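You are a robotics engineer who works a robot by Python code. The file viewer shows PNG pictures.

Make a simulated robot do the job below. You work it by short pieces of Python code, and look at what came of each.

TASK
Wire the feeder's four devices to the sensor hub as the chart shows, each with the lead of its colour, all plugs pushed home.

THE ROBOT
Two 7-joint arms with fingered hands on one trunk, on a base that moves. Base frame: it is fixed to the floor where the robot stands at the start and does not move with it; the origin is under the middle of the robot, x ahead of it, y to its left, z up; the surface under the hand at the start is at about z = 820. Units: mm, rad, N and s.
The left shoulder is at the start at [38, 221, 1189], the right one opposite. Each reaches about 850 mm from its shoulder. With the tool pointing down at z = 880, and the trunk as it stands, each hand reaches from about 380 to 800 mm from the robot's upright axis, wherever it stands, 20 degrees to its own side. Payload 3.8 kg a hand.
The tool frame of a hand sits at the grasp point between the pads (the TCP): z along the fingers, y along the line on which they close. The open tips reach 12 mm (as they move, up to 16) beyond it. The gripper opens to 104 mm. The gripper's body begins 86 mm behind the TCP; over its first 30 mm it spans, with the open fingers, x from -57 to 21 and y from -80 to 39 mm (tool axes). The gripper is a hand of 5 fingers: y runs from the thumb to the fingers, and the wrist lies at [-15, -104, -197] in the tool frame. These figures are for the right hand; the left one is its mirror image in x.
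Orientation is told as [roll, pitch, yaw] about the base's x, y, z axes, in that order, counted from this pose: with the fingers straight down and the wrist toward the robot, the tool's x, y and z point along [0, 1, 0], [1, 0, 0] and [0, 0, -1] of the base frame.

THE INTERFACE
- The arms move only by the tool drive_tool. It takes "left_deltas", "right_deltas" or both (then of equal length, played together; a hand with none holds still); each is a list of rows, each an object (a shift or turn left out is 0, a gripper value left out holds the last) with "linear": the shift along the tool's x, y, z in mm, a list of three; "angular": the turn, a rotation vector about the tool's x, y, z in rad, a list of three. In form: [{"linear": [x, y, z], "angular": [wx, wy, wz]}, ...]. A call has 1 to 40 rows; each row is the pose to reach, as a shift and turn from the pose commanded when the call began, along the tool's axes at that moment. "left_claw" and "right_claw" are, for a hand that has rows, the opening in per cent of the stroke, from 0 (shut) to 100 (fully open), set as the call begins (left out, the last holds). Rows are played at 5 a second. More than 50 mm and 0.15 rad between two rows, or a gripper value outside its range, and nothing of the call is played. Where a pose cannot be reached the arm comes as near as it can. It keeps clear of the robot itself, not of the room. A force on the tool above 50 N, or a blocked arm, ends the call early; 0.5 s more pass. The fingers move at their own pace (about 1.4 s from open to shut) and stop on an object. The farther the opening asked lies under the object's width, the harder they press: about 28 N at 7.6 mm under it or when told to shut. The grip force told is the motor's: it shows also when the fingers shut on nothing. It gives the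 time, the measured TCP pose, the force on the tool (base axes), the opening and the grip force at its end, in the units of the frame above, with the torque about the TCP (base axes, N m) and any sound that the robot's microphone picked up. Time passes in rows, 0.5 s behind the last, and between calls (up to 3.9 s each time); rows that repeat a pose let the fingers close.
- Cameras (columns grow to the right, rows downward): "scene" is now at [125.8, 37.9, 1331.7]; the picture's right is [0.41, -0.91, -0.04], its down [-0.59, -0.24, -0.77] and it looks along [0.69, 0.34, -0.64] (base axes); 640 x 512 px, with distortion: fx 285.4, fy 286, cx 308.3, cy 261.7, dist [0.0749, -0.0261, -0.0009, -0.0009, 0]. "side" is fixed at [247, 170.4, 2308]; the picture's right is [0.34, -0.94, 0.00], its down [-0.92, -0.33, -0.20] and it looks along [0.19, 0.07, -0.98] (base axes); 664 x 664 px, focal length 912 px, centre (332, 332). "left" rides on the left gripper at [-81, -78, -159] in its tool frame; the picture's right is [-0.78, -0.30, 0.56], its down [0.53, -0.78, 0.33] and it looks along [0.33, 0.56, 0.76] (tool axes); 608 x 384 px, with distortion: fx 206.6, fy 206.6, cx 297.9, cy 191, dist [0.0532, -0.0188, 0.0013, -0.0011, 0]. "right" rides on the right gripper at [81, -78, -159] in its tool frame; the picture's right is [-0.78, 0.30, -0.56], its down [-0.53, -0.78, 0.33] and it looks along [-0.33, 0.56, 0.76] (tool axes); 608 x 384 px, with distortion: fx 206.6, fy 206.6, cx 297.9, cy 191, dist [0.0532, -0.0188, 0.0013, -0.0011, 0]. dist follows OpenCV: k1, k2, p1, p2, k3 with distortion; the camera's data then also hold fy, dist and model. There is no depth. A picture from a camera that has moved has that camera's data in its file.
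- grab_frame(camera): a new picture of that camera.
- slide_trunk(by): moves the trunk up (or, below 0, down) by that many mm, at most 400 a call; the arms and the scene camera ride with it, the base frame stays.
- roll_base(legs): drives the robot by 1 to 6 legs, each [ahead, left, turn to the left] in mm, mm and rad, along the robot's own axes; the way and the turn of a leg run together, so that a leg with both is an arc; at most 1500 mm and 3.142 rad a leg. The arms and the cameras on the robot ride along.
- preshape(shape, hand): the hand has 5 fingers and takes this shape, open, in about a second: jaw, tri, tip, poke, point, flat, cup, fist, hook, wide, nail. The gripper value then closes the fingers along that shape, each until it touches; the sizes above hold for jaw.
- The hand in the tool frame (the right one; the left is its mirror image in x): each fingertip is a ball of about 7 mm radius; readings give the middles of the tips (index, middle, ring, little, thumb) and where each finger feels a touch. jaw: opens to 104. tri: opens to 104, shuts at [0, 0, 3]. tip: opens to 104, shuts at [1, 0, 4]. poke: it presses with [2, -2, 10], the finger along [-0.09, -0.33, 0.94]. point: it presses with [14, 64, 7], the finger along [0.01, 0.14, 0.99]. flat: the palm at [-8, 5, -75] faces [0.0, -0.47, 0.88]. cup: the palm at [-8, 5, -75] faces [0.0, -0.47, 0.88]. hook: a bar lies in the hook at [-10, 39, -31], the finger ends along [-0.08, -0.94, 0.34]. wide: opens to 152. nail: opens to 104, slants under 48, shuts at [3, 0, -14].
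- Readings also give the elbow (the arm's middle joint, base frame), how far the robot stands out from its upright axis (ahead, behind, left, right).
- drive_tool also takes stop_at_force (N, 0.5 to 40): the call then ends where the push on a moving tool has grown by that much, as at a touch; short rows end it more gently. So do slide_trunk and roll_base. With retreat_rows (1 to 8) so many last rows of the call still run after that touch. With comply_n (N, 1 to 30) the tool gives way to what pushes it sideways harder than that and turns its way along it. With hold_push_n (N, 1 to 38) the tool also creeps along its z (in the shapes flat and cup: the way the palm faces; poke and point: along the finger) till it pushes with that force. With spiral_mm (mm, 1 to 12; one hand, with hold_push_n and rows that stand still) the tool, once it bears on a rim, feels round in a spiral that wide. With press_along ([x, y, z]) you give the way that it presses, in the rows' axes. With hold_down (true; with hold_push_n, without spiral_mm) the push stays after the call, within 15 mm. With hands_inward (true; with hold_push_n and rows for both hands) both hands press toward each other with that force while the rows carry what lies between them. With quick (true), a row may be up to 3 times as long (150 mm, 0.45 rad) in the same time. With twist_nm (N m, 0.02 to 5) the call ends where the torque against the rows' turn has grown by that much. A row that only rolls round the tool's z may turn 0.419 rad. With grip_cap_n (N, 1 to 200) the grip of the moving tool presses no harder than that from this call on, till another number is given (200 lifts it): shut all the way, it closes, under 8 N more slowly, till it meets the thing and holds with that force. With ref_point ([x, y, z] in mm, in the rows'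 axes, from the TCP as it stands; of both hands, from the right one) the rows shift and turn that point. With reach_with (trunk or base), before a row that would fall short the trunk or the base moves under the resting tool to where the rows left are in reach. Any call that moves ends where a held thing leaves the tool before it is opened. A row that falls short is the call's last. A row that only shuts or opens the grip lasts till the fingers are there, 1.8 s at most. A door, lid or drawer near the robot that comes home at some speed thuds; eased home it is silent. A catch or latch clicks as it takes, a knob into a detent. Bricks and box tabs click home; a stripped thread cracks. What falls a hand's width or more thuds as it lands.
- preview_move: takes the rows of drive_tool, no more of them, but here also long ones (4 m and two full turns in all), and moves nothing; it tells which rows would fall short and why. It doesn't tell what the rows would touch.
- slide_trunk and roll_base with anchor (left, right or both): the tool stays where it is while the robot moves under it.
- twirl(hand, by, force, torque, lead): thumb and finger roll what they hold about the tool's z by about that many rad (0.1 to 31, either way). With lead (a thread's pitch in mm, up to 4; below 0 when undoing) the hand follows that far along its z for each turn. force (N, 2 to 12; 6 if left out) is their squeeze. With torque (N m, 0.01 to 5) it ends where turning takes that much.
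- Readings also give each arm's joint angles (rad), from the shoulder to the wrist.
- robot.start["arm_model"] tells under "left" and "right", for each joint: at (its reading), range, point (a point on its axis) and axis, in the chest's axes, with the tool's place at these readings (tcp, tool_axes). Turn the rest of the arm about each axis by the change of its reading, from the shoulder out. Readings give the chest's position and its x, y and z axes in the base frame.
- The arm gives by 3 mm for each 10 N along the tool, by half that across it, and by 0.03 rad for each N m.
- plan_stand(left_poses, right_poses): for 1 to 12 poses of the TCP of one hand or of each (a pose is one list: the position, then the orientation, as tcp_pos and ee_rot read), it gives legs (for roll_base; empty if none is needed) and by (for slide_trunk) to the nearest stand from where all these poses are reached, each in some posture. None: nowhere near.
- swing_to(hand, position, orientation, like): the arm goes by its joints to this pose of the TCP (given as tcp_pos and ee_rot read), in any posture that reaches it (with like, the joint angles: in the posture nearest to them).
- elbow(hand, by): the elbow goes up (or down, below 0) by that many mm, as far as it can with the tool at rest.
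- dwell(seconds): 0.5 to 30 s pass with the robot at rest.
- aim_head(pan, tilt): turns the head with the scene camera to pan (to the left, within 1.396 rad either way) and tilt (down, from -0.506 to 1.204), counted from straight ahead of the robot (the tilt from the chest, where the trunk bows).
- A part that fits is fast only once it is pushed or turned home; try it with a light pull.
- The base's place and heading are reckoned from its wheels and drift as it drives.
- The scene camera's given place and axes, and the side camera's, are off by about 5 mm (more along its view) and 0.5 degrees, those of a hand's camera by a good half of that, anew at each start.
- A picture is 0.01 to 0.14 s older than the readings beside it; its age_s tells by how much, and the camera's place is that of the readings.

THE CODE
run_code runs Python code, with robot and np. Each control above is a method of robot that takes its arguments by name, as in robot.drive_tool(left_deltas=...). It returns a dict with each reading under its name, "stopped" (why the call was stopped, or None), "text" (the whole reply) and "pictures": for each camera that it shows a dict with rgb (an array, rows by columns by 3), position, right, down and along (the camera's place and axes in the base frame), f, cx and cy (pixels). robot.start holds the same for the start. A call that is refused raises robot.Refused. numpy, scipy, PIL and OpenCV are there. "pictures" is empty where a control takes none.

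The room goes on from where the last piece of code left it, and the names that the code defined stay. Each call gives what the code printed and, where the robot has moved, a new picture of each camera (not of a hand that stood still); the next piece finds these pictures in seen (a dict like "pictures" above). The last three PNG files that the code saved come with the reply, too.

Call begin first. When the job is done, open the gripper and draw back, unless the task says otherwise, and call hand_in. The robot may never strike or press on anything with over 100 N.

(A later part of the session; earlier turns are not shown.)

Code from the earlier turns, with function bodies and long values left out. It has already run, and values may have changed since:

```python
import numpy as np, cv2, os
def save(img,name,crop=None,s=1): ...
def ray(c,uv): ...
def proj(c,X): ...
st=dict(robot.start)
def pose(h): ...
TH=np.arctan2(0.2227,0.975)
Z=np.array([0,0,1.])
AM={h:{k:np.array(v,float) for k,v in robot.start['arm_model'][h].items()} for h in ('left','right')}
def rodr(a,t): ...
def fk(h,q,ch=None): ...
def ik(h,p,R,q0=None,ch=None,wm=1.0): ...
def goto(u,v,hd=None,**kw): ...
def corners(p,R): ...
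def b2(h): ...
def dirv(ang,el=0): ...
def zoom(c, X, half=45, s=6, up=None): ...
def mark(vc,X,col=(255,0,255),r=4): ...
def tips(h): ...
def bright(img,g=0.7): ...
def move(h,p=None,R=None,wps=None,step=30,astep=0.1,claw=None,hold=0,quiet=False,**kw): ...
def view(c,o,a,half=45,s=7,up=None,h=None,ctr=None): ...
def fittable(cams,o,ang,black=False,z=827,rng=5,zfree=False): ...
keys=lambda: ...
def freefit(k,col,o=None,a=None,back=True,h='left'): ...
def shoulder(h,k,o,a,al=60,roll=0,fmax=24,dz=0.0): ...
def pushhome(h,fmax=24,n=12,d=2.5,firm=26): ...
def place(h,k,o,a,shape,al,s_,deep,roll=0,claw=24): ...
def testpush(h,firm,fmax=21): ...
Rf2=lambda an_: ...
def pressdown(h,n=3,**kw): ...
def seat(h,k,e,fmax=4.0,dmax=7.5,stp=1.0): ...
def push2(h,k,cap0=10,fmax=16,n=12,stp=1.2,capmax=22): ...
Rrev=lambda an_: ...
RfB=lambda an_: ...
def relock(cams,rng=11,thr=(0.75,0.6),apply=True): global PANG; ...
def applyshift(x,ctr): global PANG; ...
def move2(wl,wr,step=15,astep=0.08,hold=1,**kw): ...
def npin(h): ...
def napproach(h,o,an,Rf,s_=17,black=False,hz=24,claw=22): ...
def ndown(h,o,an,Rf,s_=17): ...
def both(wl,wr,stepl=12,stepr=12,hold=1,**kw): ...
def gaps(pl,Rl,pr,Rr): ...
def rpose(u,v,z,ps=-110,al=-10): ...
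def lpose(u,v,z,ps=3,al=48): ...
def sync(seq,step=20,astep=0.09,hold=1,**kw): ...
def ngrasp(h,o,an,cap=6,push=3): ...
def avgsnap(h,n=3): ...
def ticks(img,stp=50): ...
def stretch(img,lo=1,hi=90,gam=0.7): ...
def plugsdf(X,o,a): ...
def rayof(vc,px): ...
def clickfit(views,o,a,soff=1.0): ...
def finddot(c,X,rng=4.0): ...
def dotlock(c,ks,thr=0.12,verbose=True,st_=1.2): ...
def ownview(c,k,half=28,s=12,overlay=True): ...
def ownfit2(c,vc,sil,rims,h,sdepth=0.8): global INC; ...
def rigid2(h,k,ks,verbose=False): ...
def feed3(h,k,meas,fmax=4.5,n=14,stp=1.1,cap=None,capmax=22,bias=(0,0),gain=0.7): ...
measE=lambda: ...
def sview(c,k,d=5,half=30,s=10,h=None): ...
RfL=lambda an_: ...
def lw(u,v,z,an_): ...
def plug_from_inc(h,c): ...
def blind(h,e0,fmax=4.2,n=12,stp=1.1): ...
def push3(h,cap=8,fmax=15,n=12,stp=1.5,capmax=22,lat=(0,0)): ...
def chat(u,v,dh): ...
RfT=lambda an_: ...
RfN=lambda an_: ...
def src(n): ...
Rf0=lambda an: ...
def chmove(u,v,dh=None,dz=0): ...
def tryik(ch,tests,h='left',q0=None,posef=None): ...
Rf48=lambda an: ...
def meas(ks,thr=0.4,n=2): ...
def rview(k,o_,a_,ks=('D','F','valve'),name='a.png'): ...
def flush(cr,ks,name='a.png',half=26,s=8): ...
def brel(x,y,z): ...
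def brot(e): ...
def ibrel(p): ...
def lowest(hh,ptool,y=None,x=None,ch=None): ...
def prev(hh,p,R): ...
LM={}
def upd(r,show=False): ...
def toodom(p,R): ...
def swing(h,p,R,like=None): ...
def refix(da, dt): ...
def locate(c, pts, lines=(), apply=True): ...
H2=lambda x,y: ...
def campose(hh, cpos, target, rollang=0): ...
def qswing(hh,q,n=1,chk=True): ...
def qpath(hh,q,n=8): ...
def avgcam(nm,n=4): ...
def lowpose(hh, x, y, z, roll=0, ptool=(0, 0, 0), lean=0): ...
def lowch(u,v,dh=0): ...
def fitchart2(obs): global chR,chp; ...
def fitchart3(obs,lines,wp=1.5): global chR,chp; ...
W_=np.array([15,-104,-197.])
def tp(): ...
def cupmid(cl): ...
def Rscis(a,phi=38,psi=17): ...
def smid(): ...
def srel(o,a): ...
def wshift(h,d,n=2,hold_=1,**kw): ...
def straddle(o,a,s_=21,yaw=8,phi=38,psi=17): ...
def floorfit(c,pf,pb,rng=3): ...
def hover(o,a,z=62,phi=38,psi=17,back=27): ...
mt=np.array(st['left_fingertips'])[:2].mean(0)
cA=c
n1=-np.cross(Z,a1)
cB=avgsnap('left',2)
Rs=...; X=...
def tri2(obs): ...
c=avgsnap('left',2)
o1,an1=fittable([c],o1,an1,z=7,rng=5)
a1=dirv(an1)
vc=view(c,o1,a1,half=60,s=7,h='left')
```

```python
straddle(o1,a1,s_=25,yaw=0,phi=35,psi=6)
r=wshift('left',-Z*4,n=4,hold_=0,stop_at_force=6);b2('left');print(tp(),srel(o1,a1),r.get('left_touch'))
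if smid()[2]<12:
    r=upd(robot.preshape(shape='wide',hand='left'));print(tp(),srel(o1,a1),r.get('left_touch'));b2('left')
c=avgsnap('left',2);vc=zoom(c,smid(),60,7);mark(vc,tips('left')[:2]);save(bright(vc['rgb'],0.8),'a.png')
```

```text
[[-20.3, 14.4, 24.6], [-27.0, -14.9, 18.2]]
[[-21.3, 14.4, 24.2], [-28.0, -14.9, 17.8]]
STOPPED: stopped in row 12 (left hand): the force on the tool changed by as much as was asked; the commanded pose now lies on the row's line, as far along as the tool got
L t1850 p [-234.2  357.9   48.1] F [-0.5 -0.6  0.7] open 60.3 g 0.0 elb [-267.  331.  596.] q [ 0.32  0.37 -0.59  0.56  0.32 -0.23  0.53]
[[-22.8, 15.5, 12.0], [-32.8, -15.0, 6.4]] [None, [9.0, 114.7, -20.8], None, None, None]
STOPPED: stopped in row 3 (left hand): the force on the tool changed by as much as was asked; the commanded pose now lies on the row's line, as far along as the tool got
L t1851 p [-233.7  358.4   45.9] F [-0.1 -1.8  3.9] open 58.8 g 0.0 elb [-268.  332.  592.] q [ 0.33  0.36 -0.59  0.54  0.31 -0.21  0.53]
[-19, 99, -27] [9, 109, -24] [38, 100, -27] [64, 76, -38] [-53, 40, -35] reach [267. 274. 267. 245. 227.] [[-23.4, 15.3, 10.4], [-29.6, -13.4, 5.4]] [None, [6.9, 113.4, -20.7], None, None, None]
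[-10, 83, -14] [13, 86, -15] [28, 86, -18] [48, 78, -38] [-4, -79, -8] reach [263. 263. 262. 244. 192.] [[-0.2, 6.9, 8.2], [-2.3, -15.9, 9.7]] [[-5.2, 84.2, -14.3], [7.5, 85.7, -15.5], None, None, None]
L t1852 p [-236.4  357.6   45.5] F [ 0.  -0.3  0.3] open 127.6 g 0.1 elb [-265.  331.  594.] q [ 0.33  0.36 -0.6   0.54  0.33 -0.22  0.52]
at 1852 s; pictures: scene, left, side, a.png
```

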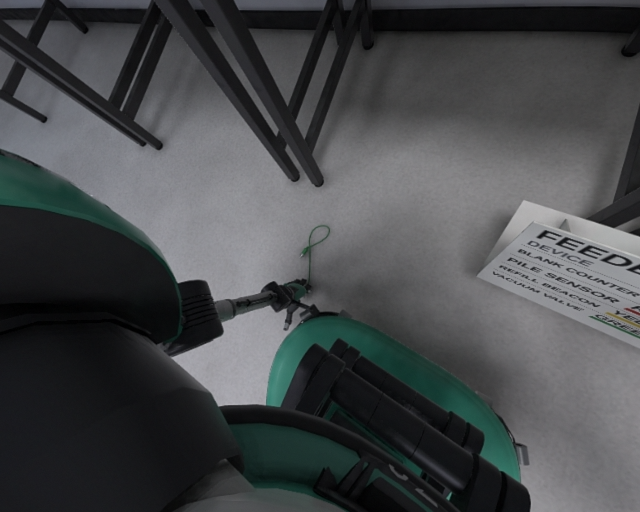

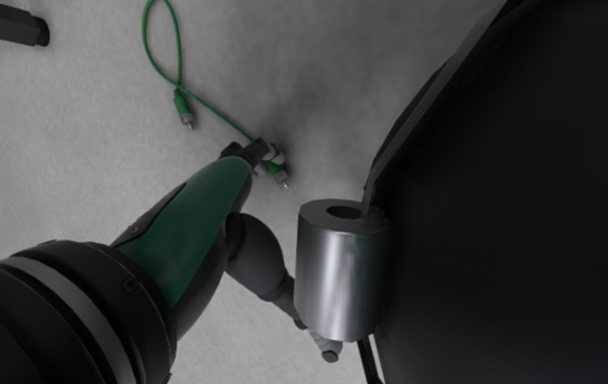

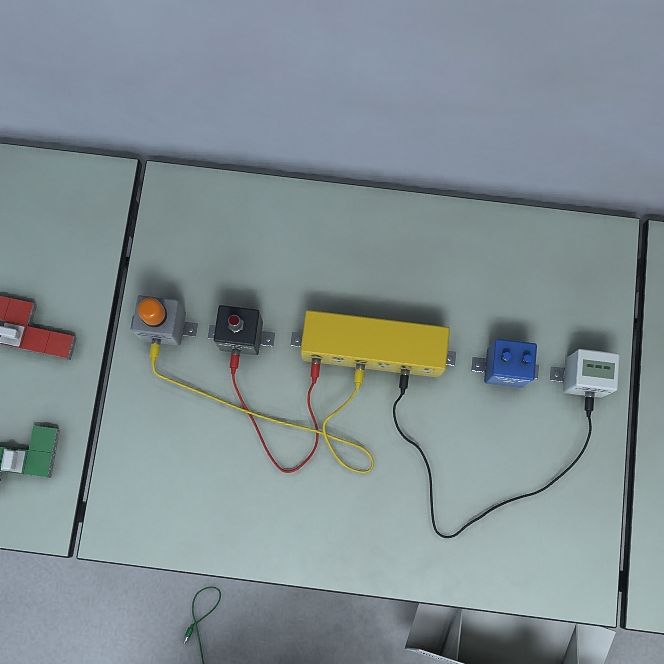

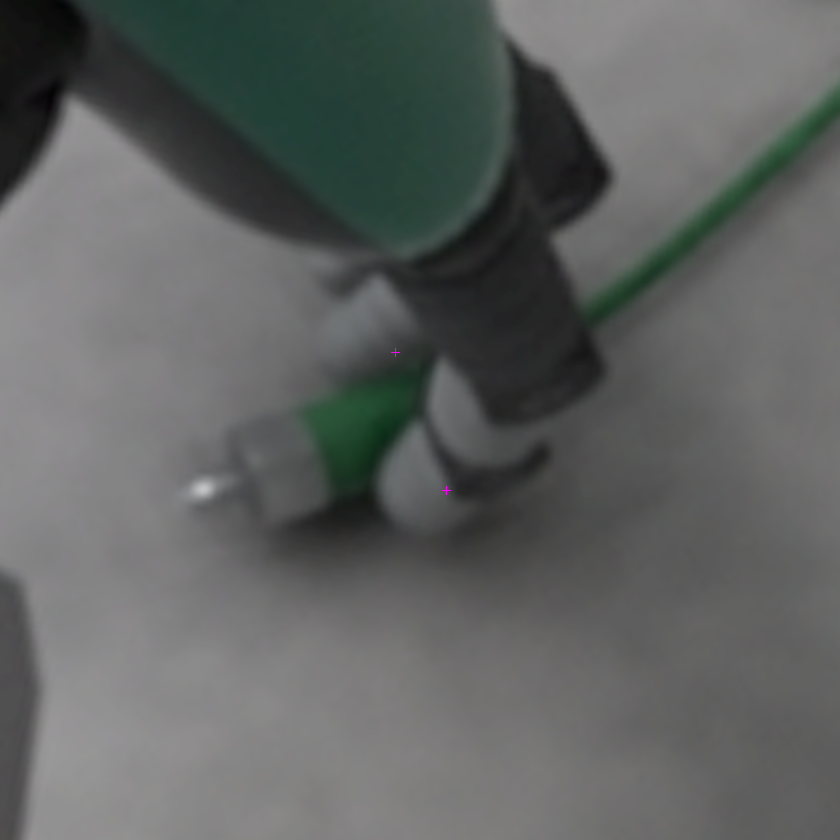

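```python
r=wshift('left',-Z*3,n=3,hold_=0,stop_at_force=3);print(tp(),srel(o1,a1),r.get('left_touch'))
n1=-np.cross(Z,a1)
r=wshift('left',Z*12-a1*3,n=6);print(tp(),srel(o1,a1),r.get('left_touch'))
r=wshift('left',Z*25-a1*10+n1*10,n=6);print(tp(),srel(o1,a1),r.get('left_touch'))
c=avgsnap('left',2);vc=zoom(c,smid(),60,7);mark(vc,tips('left')[:2]);save(bright(vc['rgb'],0.8),'a.png')
```

```text
STOPPED: stopped in row 3 (left hand): the force on the tool changed by as much as was asked; the commanded pose now lies on the row's line, as far along as the tool got
[-8, 82, -13] [13, 83, -12] [27, 84, -17] [47, 77, -37] [0, -85, -15] reach [262. 263. 261. 244. 183.] [[0.7, 3.6, 8.6], [1.1, -17.6, 9.1]] [[-4.2, 82.7, -13.8], [9.5, 83.0, -12.3], None, None, None]
[-8, 82, -13] [13, 83, -12] [27, 84, -17] [47, 77, -37] [0, -85, -15] reach [262. 263. 261. 244. 183.] [[-1.6, 4.4, 20.4], [-1.1, -16.8, 20.9]] [[-3.7, 84.0, -13.1], [8.1, 85.7, -12.9], None, None, None]
[-8, 82, -13] [13, 83, -12] [27, 84, -17] [47, 77, -37] [0, -85, -15] reach [262. 263. 261. 244. 183.] [[-13.0, -5.1, 44.4], [-12.6, -26.3, 44.9]] [[-3.5, 83.7, -14.7], [8.7, 85.0, -12.5], None, None, None]
at 1858 s; pictures: scene, left, side, a.png
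```

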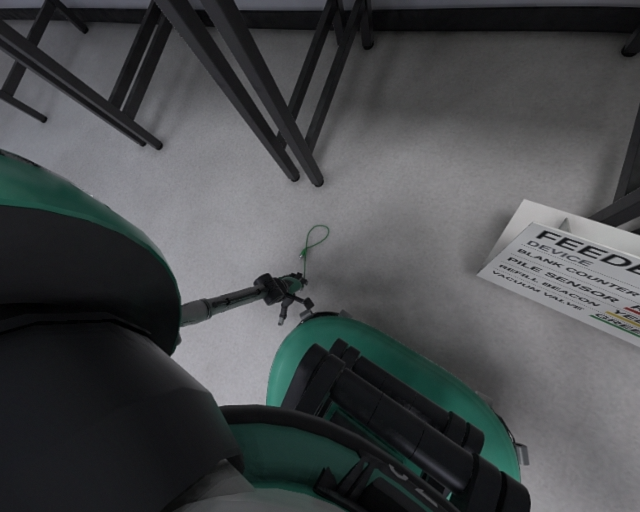

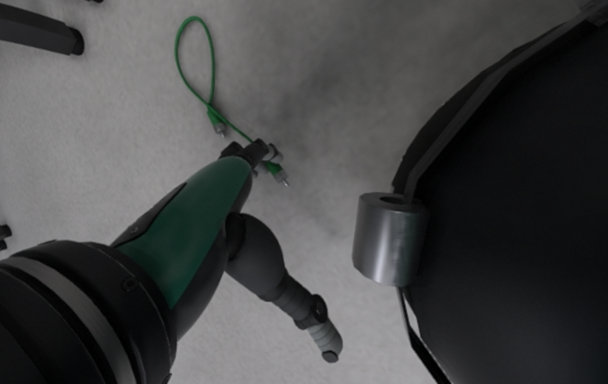

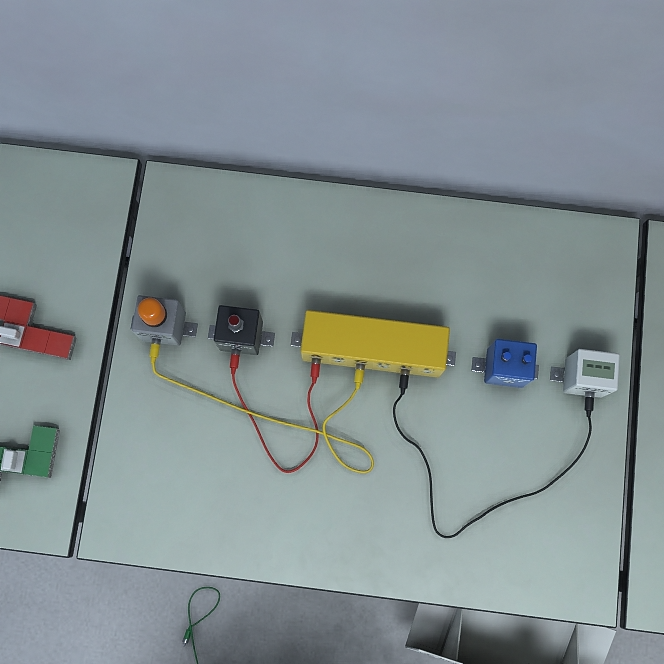

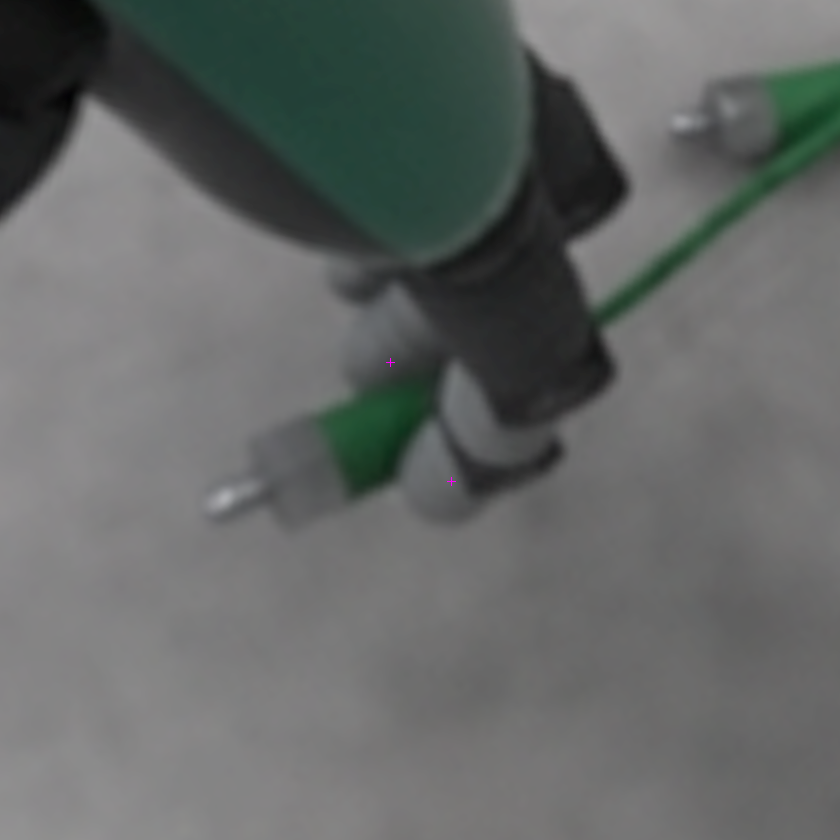

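```python
def inh(c):
    p,R=c['tp'],c['tR'];X=p+R@np.array([2,76,-8.]);vc=zoom(c,X,40,7,up=-R[:,2]);return bright(vc['rgb'],0.8)
ims=[inh(c)]
r=wshift('left',Z*115-a1*60+n1*45,n=16,hold_=2);print(tp(),r.get('left_touch'));b2('left')
c=avgsnap('left',2);ims.append(inh(c))
r=upd(robot.dwell(seconds=6));print(tp(),r.get('left_touch'))
c=avgsnap('left',2);ims.append(inh(c));save(np.hstack(ims),'a.png')
```

```text
[-8, 82, -13] [13, 83, -12] [27, 84, -17] [47, 77, -37] [0, -85, -15] reach [262. 263. 261. 244. 183.] [[-4.2, 84.3, -12.8], [9.3, 84.3, -13.4], None, None, None]
L t1862 p [-160.4  412.1  197.6] F [-0.3 -0.1  0. ] open 151.5 g 0.0 elb [-297.  468.  695.] q [-0.08  0.89 -0.38  1.5   0.5  -0.66  0.63]
[-8, 83, -14] [12, 84, -14] [27, 84, -17] [47, 77, -37] [0, -85, -15] reach [262. 262. 261. 244. 183.] [[-3.4, 84.0, -14.5], [8.7, 84.7, -12.5], None, None, None]
at 1869 s; pictures: scene, left, side, a.png
```

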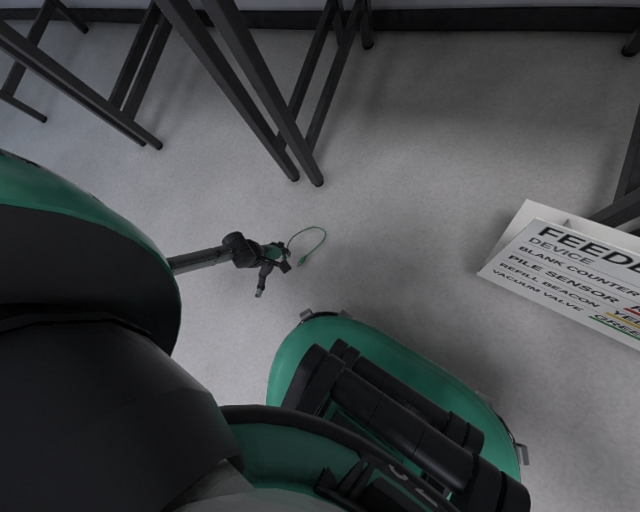

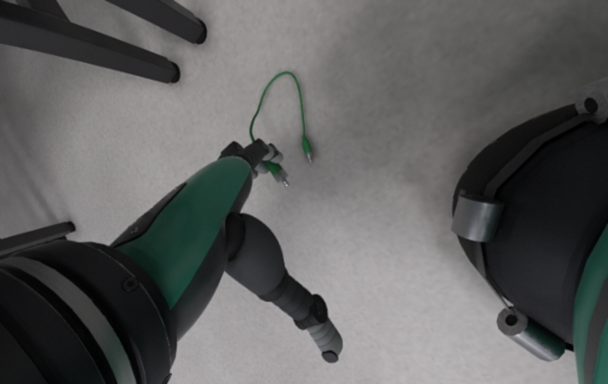

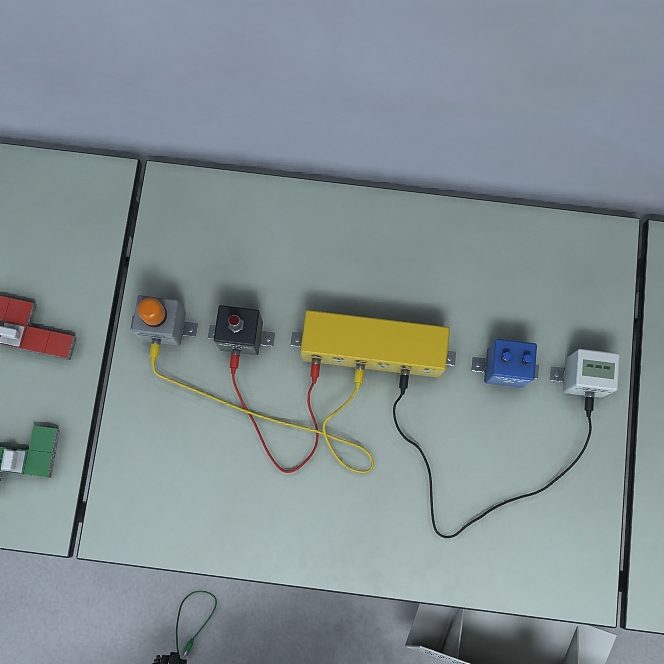

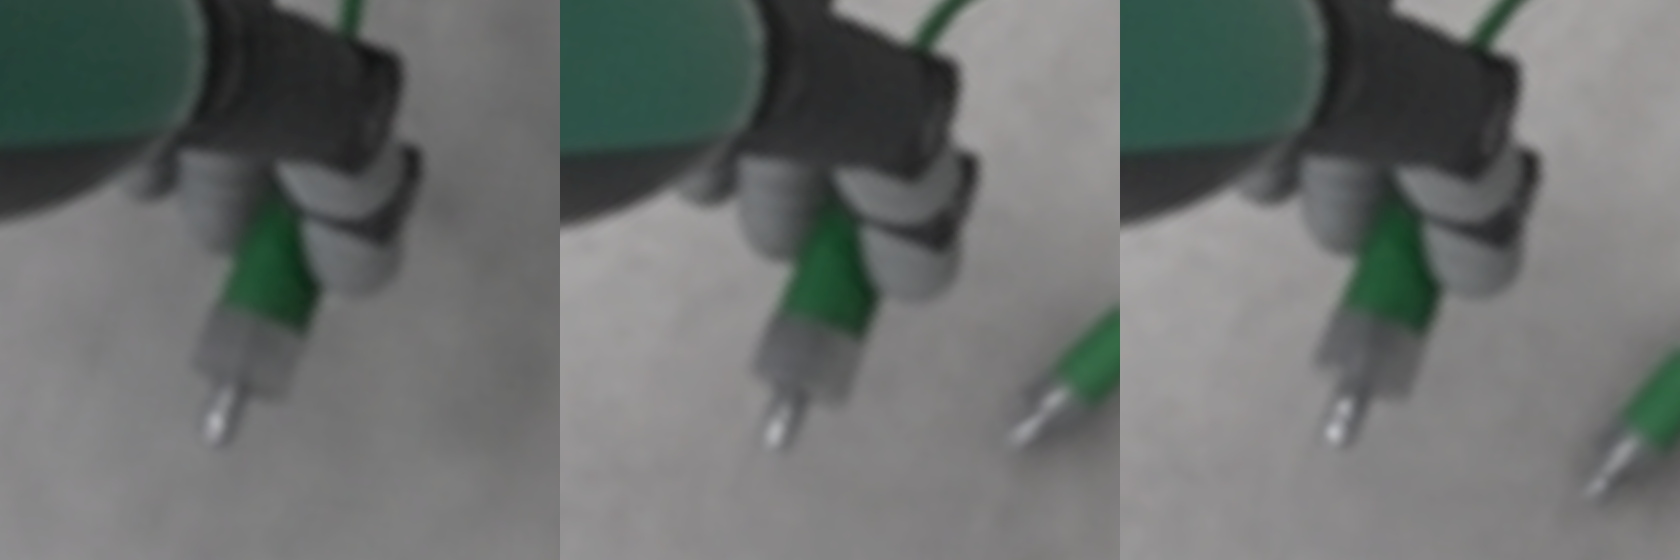

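```python
print(AM['left']['range'].T)
PT=np.array([2,83,-13.]);AT=pose('left')[1].T@a1;print(AT)
FT=pose('left')[1].T@(-Z)
def Rsc(az,el):
    # az: base-relative azimuth (deg) that the palm faces when the fingers hang; el: how far the plug is turned up
    a=rodr(Z,st['robot x, y, heading'][2]+np.radians(az))@np.array([1.,0,0]);el=np.radians(el)
    A=a*np.cos(el)+Z*np.sin(el);F=a*np.sin(el)-Z*np.cos(el)
    return np.array([A,F,np.cross(A,F)]).T@np.array([AT,FT,np.cross(AT,FT)])
def scpose(x,y,z,az,el):
    R=Rsc(az,el);return brel(x,y,z)-R@PT,R
print(ibrel(smid()),np.degrees(np.arctan2(a1[1],a1[0])-st['robot x, y, heading'][2]))
for path in ([(280,440,200,-171,0),(290,450,220,-135,0),(300,450,230,-90,0),(320,450,240,-50,0),(330,440,250,-20,0),(360,430,290,-15,25),(400,420,370,-10,50),(440,400,470,-10,70),(470,380,600,-10,75),(480,360,750,-10,80)],):
    q=np.array(st['left_joint angles'])
    for w in path:
        p,R=scpose(*w);q,e1,e2,m=ik('left',p,R,q,wm=0.3);P=fk('left',q)[2];print(w,q.round(2),round(e1,1),round(m,2),'elb',ibrel(P[3]).round(),'wr',ibrel(P[5]).round(),'cam',ibrel(p+R@[-81,-78,-159]).round())
```

```text
[[-1.15 -0.4  -2.57  0.03 -2.86 -2.01 -3.  ]
 [ 2.97  2.57  2.57  2.51  2.86  2.01  3.  ]]
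[ 0.02 -0.82  0.58]
[280.67 427.46 161.35] -170.8284249106122
(280, 440, 200, -171, 0) [-0.15  1.11 -0.43  1.66  0.54 -0.63  0.81] 0.0 0.86 elb [ 84. 477. 744.] wr [236. 418. 459.] cam [252. 328. 402.]
(290, 450, 220, -135, 0) [-0.2   1.   -0.22  1.73  0.63 -0.85  1.24] 0.0 0.78 elb [ 64. 463. 731.] wr [268. 406. 479.] cam [333. 343. 422.]
(300, 450, 230, -90, 0) [-0.1   0.69  0.02  1.71  0.62 -1.16  1.68] 0.0 0.81 elb [ 42. 407. 672.] wr [315. 403. 489.] cam [406. 405. 432.]
(320, 450, 240, -50, 0) [ 0.09  0.44  0.22  1.62  0.54 -1.37  2.09] 0.0 0.64 elb [ 65. 351. 622.] wr [362. 424. 499.] cam [430. 483. 442.]
(330, 440, 250, -20, 0) [ 0.25  0.19  0.46  1.58  0.35 -1.5   2.35] 0.0 0.51 elb [ 97. 290. 591.] wr [379. 438. 509.] cam [409. 524. 452.]
(360, 430, 290, -15, 25) [ 0.06  0.1   0.66  1.81  0.75 -1.31  2.19] 0.0 0.5 elb [ 40. 268. 604.] wr [299. 462. 544.] cam [344. 544. 492.]
(400, 420, 370, -10, 50) [-0.11  0.02  0.77  1.97  1.24 -1.1   2.02] 0.0 0.43 elb [ -6. 249. 625.] wr [237. 464. 572.] cam [294. 546. 535.]
(440, 400, 470, -10, 70) [-0.15 -0.05  0.83  2.1   1.6  -1.05  1.85] 0.0 0.35 elb [-18. 228. 632.] wr [219. 454. 602.] cam [286. 534. 582.]
(470, 380, 600, -10, 75) [-0.26  0.09  0.88  2.41  1.63 -0.93  2.19] 0.0 0.11 elb [-40. 270. 655.] wr [239. 436. 712.] cam [308. 516. 696.]
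(480, 360, 750, -10, 80) [-1.11  0.59  1.46  2.51  2.86 -0.37  1.74] 21.7 0.0 elb [-72. 409. 884.] wr [251. 449. 837.] cam [310. 497. 830.]
at 1869 s; pictures: none, as the robot has not moved
```

```python
def held():
    t=st.get('left_touch');return t is not None
def scgo(path,step=14,astep=0.07):
    for w in path:
        st.pop('left_touch',None)
        r=move('left',*scpose(*w),step=step,astep=astep,quiet=True);t=r.get('left_touch')
        print(w,np.array(st['left_fingertips'])[:2].round().tolist(),t and t[:2],np.round(st['left_joint angles'],2))
        if not t or r['stopped'] or r['short']: return False
    return True
ok=scgo([(290,450,190,-135,5),(300,450,210,-90,10),(320,450,230,-50,15),(345,435,260,-20,25),(400,420,340,-10,52)])
c=avgsnap('left',2);save(np.hstack([ims[-1],inh(c)]),'a.png')
```

```text
(290, 450, 190, -135, 5) [[-7.0, 82.0, -14.0], [14.0, 83.0, -13.0]] [[-3.9, 83.9, -13.7], [8.8, 85.3, -13.3]] [-0.08  0.87 -0.21  1.56  0.74 -0.91  0.98]
(300, 450, 210, -90, 10) [[-7.0, 82.0, -14.0], [14.0, 83.0, -13.0]] [[-3.1, 83.9, -13.9], [8.6, 84.6, -13.2]] [-0.06  0.74  0.02  1.56  0.91 -1.08  1.47]
(320, 450, 230, -50, 15) [[-8.0, 83.0, -14.0], [14.0, 83.0, -13.0]] [[-3.9, 84.2, -14.3], [8.6, 84.9, -13.2]] [-0.05  0.62  0.22  1.55  1.01 -1.11  1.93]
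(345, 435, 260, -20, 25) [[-8.0, 82.0, -14.0], [14.0, 83.0, -13.0]] [[-4.3, 83.8, -13.1], [9.4, 84.9, -13.5]] [-0.13  0.43  0.42  1.69  1.03 -1.01  2.26]
(400, 420, 340, -10, 52) [[-8.0, 82.0, -14.0], [14.0, 83.0, -13.0]] [[-4.3, 83.4, -13.9], [9.0, 85.7, -13.0]] [-0.25  0.22  0.6   1.85  1.48 -0.82  1.94]
at 1883 s; pictures: scene, left, side, a.png
```

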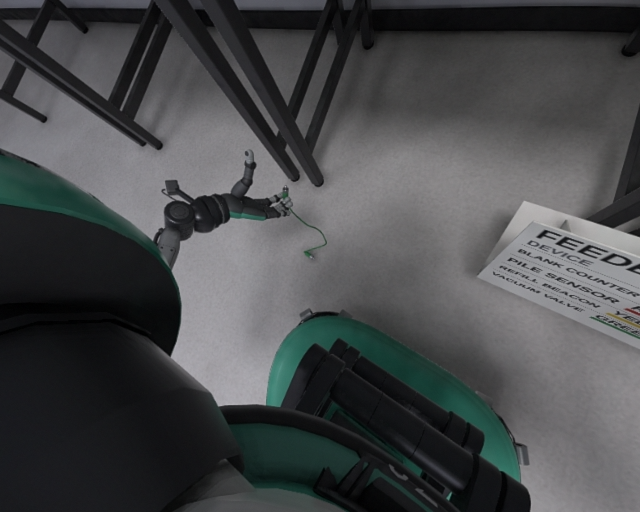

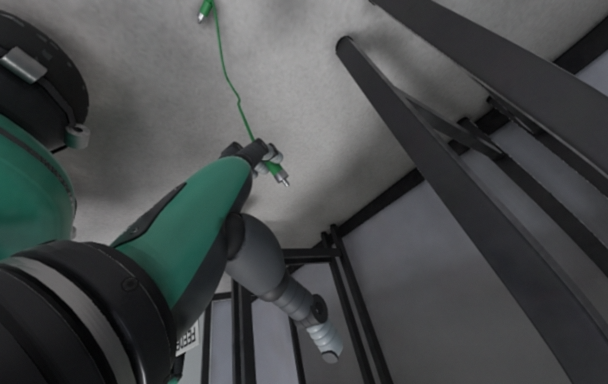

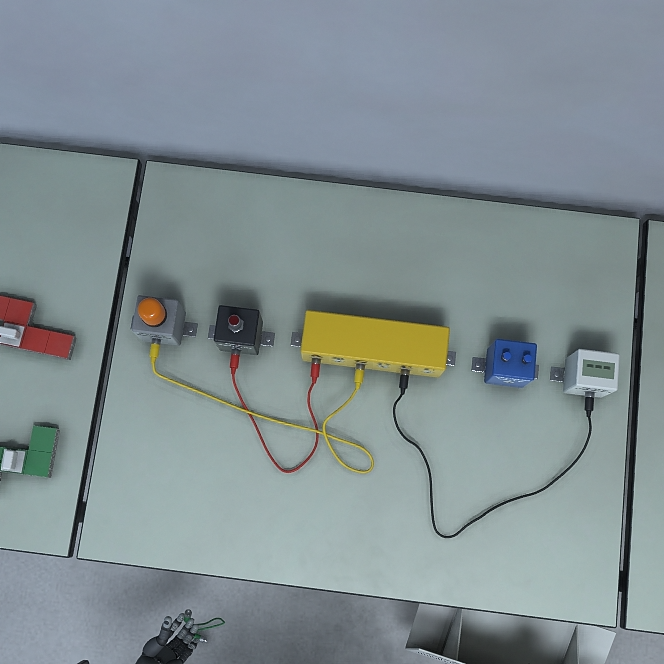

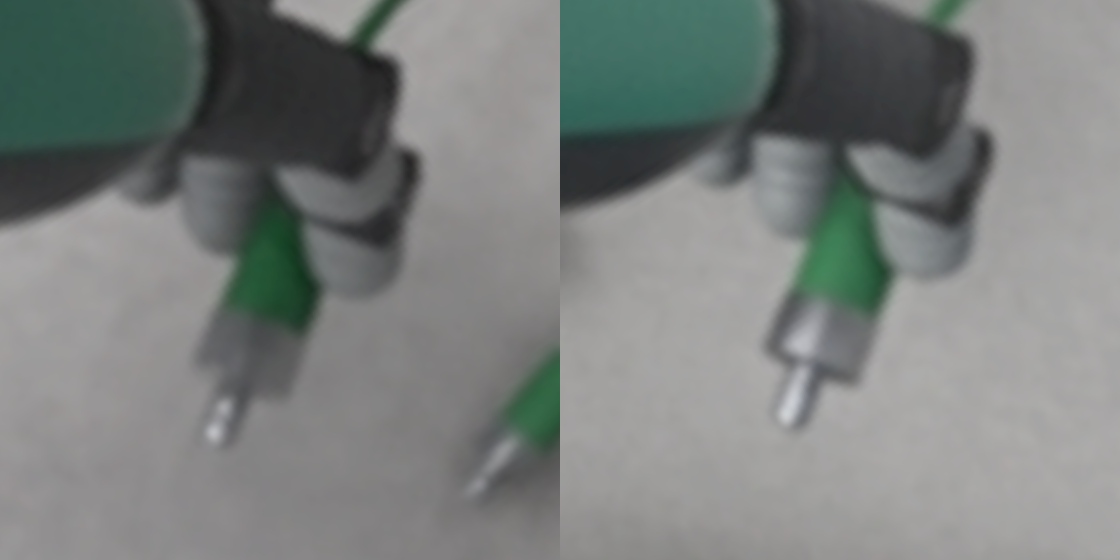

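```python
ok=scgo([(420,400,420,-10,70),(430,385,540,-10,75)],step=10)
c=avgsnap('left',2);im1=inh(c)
if ok:
    x,y,h0=st['robot x, y, heading'];goto(-560,60,hd=h0)
r=upd(robot.dwell(seconds=1));print(r.get('left_touch'))
c=avgsnap('left',2);save(np.hstack([im1,inh(c)]),'a.png')
```

```text
(420, 400, 420, -10, 70) [[-8.0, 82.0, -14.0], [14.0, 83.0, -13.0]] [[-3.6, 83.9, -13.3], [7.9, 85.0, -13.5]] [-0.39  0.2   0.61  1.95  2.   -0.73  1.55]
(430, 385, 540, -10, 75) [[-8.0, 82.0, -14.0], [14.0, 83.0, -13.0]] [[-3.6, 84.0, -13.2], [9.0, 86.0, -13.3]] [-0.6   0.22  0.75  2.29  2.09 -0.65  1.72]
  > left_touch: [[-4.7, 83.7, -12.5], [9.6, 84.7, -12.8], -, -, -]
  > right_touch: [[7.2, 2.5, 3.9], [-10.4, -1.4, 2.0], [-26.0, -2.7, -1.0], [-41.3, -4.5, -14.7], [0.5, -1.5, 2.7]]
  > stops so far: 1
base [-557.67   60.37    0.  ] 0.06787707933832193
[[-3.7, 83.5, -12.9], [9.8, 85.1, -13.5], None, None, None]
at 1894 s; pictures: scene, right, left, side, a.png
```

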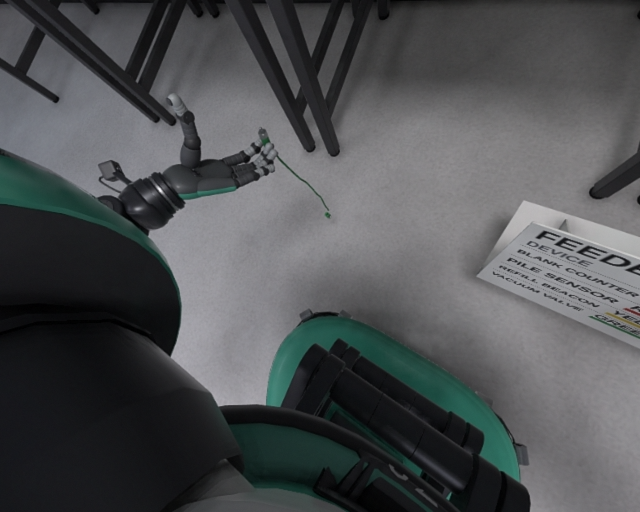

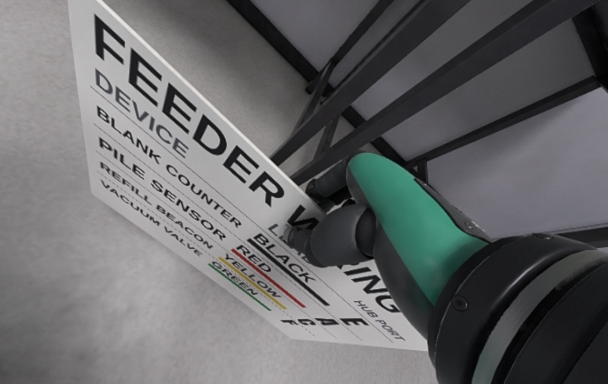

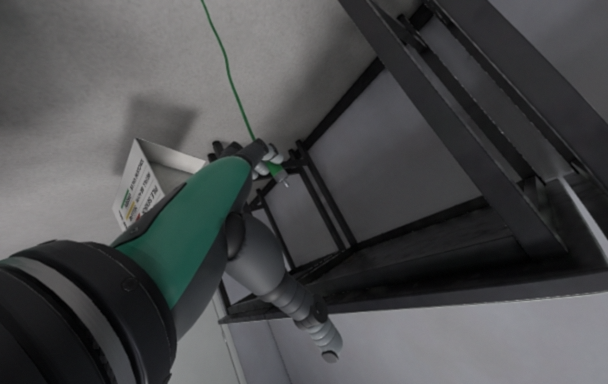

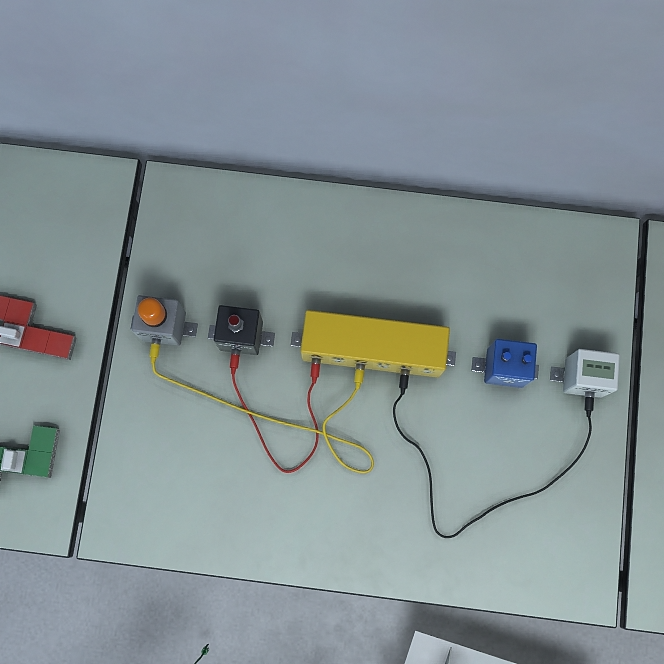

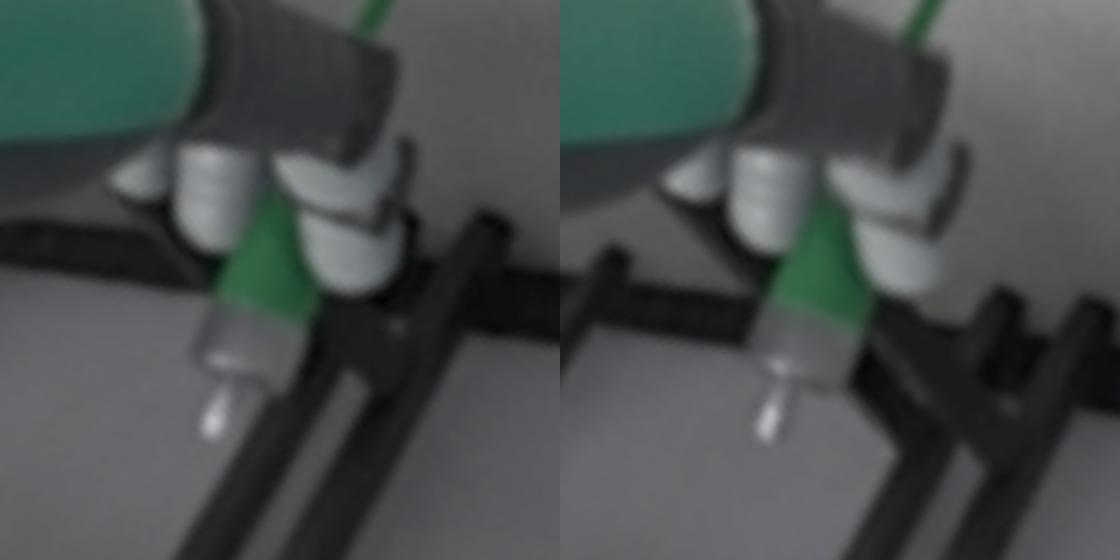

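```python
upd(robot.aim_head(pan=0.1,tilt=0.6))
for by in (220,220):
    r=upd(robot.slide_trunk(by=by));print(r['stopped'],r.get('left_touch'),st['chest position'],st['trunk travel left (down, up)']);b2('left');b2('right')
    if not r.get('left_touch') or r['stopped']:break
c=avgsnap('left',2);save(np.hstack([im1,inh(c)]),'a.png');print(corners(*pose('right')),ibrel(smid()))
```

```text
None [[-4.0, 84.7, -14.1], [8.9, 85.5, -12.7], None, None, None] [-541.8214738391671, -64.67325709971617, 1145.2] [-221.0, 235.0]
L t1904 p [-84.9 382.1 840.9] F [ 1.3  0.2 -0.1] open 152.0 g 0.1 elb [-613.  393.  915.] q [-0.56  0.3   0.56  2.05  1.72 -0.64  1.93]
R t1904 p [-110.8 -271.9  642.6] F [ 0.1  0.5 -2. ] open 0.0 g 28.0 elb [-536. -343.  905.] q [ 0.16  0.67 -0.39  1.69  0.46 -0.8   0.25]
None [[-4.1, 84.8, -12.4], [9.3, 84.8, -13.2], None, None, None] [-584.9189035109342, -68.34906390735556, 1370.1] [-441.0, 15.0]
L t1907 p [ -86.8  382.2 1061. ] F [ 0.6 -0.7  0.2] open 151.6 g 0.0 elb [-612.  384. 1114.] q [-0.52  0.26  0.53  1.94  1.55 -0.71  2.  ]
R t1907 p [-111.7 -271.8  862.9] F [ 0.  -1.3 -2.3] open 0.0 g 27.6 elb [-541. -320. 1123.] q [ 0.16  0.58 -0.41  1.5   0.49 -0.78  0.15]
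[[-131.  -55.  609.]
 [-207. -470.  614.]
 [  49.  -87.  667.]
 [ -27. -502.  672.]
 [ -67.  -63.  904.]
 [-142. -479.  909.]] [428.43 380.43 978.42]
at 1908 s; pictures: scene, right, left, side, a.png
```

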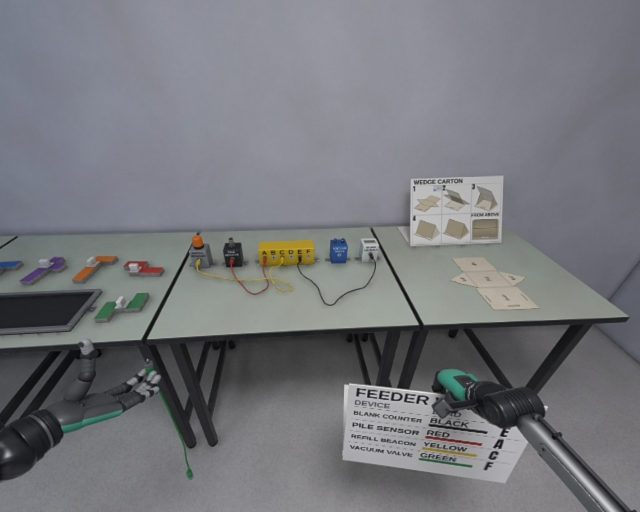

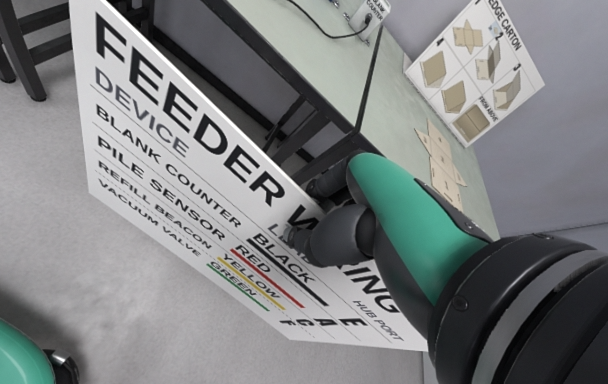

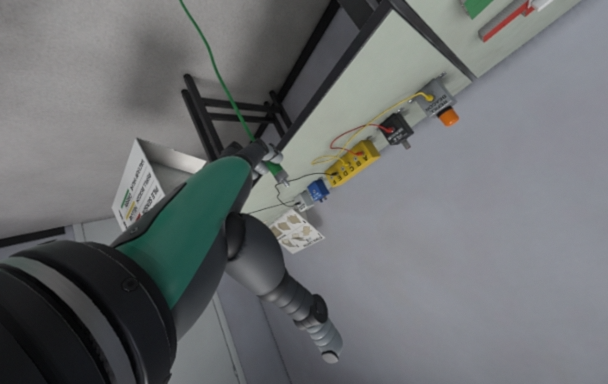

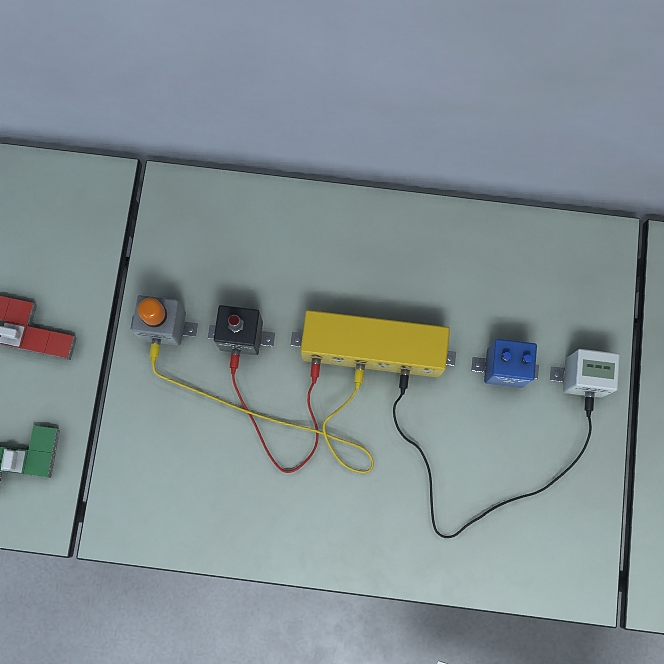

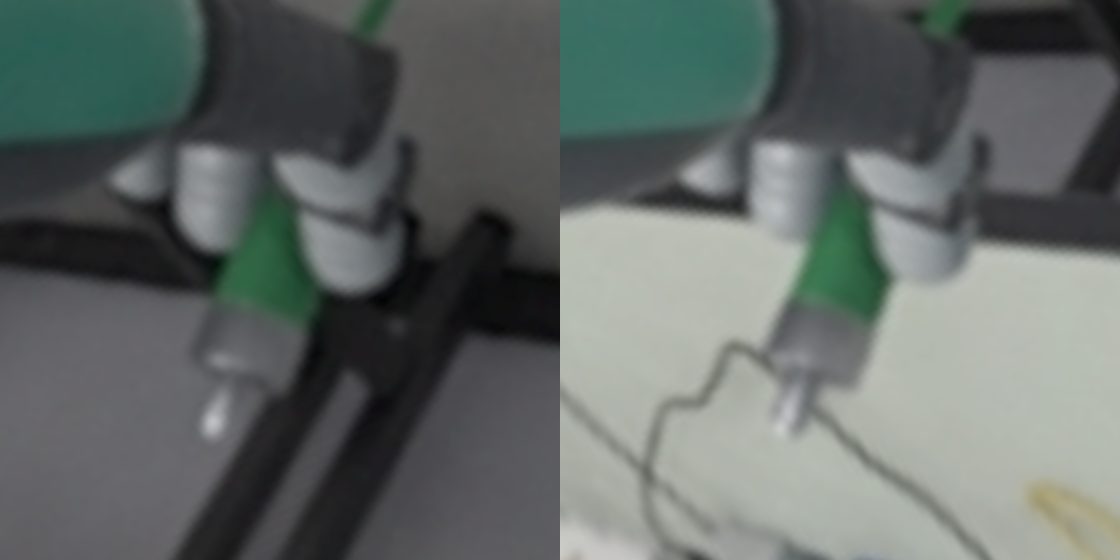

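```python
cs=avgcam('scene',2)
vc=dict(cs);vc['rgb']=cs['rgb'].copy()
big=cv2.resize(cs['rgb'][190:370,120:450],None,fx=4,fy=4,interpolation=cv2.INTER_CUBIC)
for k_ in ('FL','FR','BL','BR'):
    q=(proj(cs,LM[k_])-[120,190]+0.5)*4-0.5;cv2.drawMarker(big,tuple(np.round(q).astype(int)),(255,0,255),cv2.MARKER_CROSS,11,1);print(k_,q.round())
save(big,'a.png')
q=np.array(st['left_joint angles'])
for w in [(480,340,1100,-12,75),(540,300,1230,-15,75),(570,240,1380,-20,75),(570,200,1380,-25,75),(570,220,1200,-25,70),(560,240,1050,-25,60),(540,260,950,-30,40),(520,280,900,-50,20),(500,300,860,-80,10),(500,300,860,-130,0)]:
    p,R=scpose(*w);q,e1,e2,m=ik('left',p,R,q,wm=0.3);P=fk('left',q)[2];print(w,q.round(2),round(e1,1),round(m,2),'elb',ibrel(P[3]).round(),'wr',ibrel(P[5]).round(),'cam',ibrel(p+R@[-81,-78,-159]).round())
```

```text
FL [120. 589.]
FR [1205.  535.]
BL [335. 168.]
BR [1001.  149.]
(480, 340, 1100, -12, 75) [-0.3   0.27  0.52  2.18  1.14 -0.92  2.52] 0.0 0.33 elb [ -45.  314. 1098.] wr [ 251.  404. 1212.] cam [ 322.  482. 1196.]
(540, 300, 1230, -15, 75) [ 0.16  0.38  0.38  2.18  0.93 -1.22  2.87] 0.0 0.14 elb [  83.  339. 1111.] wr [ 314.  376. 1342.] cam [ 390.  450. 1326.]
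(570, 240, 1380, -20, 75) [ 0.8   0.13  0.29  2.03  0.67 -1.7   2.9 ] 0.0 0.1 elb [ 240.  266. 1190.] wr [ 352.  335. 1492.] cam [ 434.  402. 1476.]
(570, 200, 1380, -25, 75) [ 0.8   0.12  0.22  2.02  0.72 -1.68  2.91] 0.0 0.09 elb [ 241.  261. 1190.] wr [ 361.  314. 1492.] cam [ 448.  373. 1476.]
(570, 220, 1200, -25, 70) [ 0.36  0.08  0.3   2.04  0.76 -1.45  2.65] 0.0 0.35 elb [ 142.  252. 1109.] wr [ 371.  330. 1332.] cam [ 456.  390. 1312.]
(560, 240, 1050, -25, 60) [ 0.17  0.13  0.26  1.86  0.78 -1.29  2.51] 0.0 0.49 elb [  91.  265. 1091.] wr [ 385.  338. 1220.] cam [ 466.  400. 1190.]
(540, 260, 950, -30, 40) [ 0.28  0.21  0.15  1.58  0.66 -1.42  2.49] 0.0 0.51 elb [ 118.  285. 1104.] wr [ 435.  338. 1178.] cam [ 510.  399. 1134.]
(520, 280, 900, -50, 20) [ 0.53  0.43 -0.26  1.21  0.81 -1.52  2.35] 0.0 0.49 elb [ 174.  335. 1154.] wr [ 503.  324. 1159.] cam [ 584.  368. 1106.]
(500, 300, 860, -80, 10) [ 0.63  0.46 -0.51  1.05  0.82 -1.55  1.91] 0.0 0.45 elb [ 191.  337. 1169.] wr [ 515.  301. 1123.] cam [ 606.  309. 1067.]
(500, 300, 860, -130, 0) [ 0.61  0.58 -0.76  1.28  0.75 -1.56  1.3 ] 0.0 0.45 elb [ 176.  363. 1173.] wr [ 482.  254. 1119.] cam [ 552.  197. 1062.]
at 1913 s; pictures: a.png
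```

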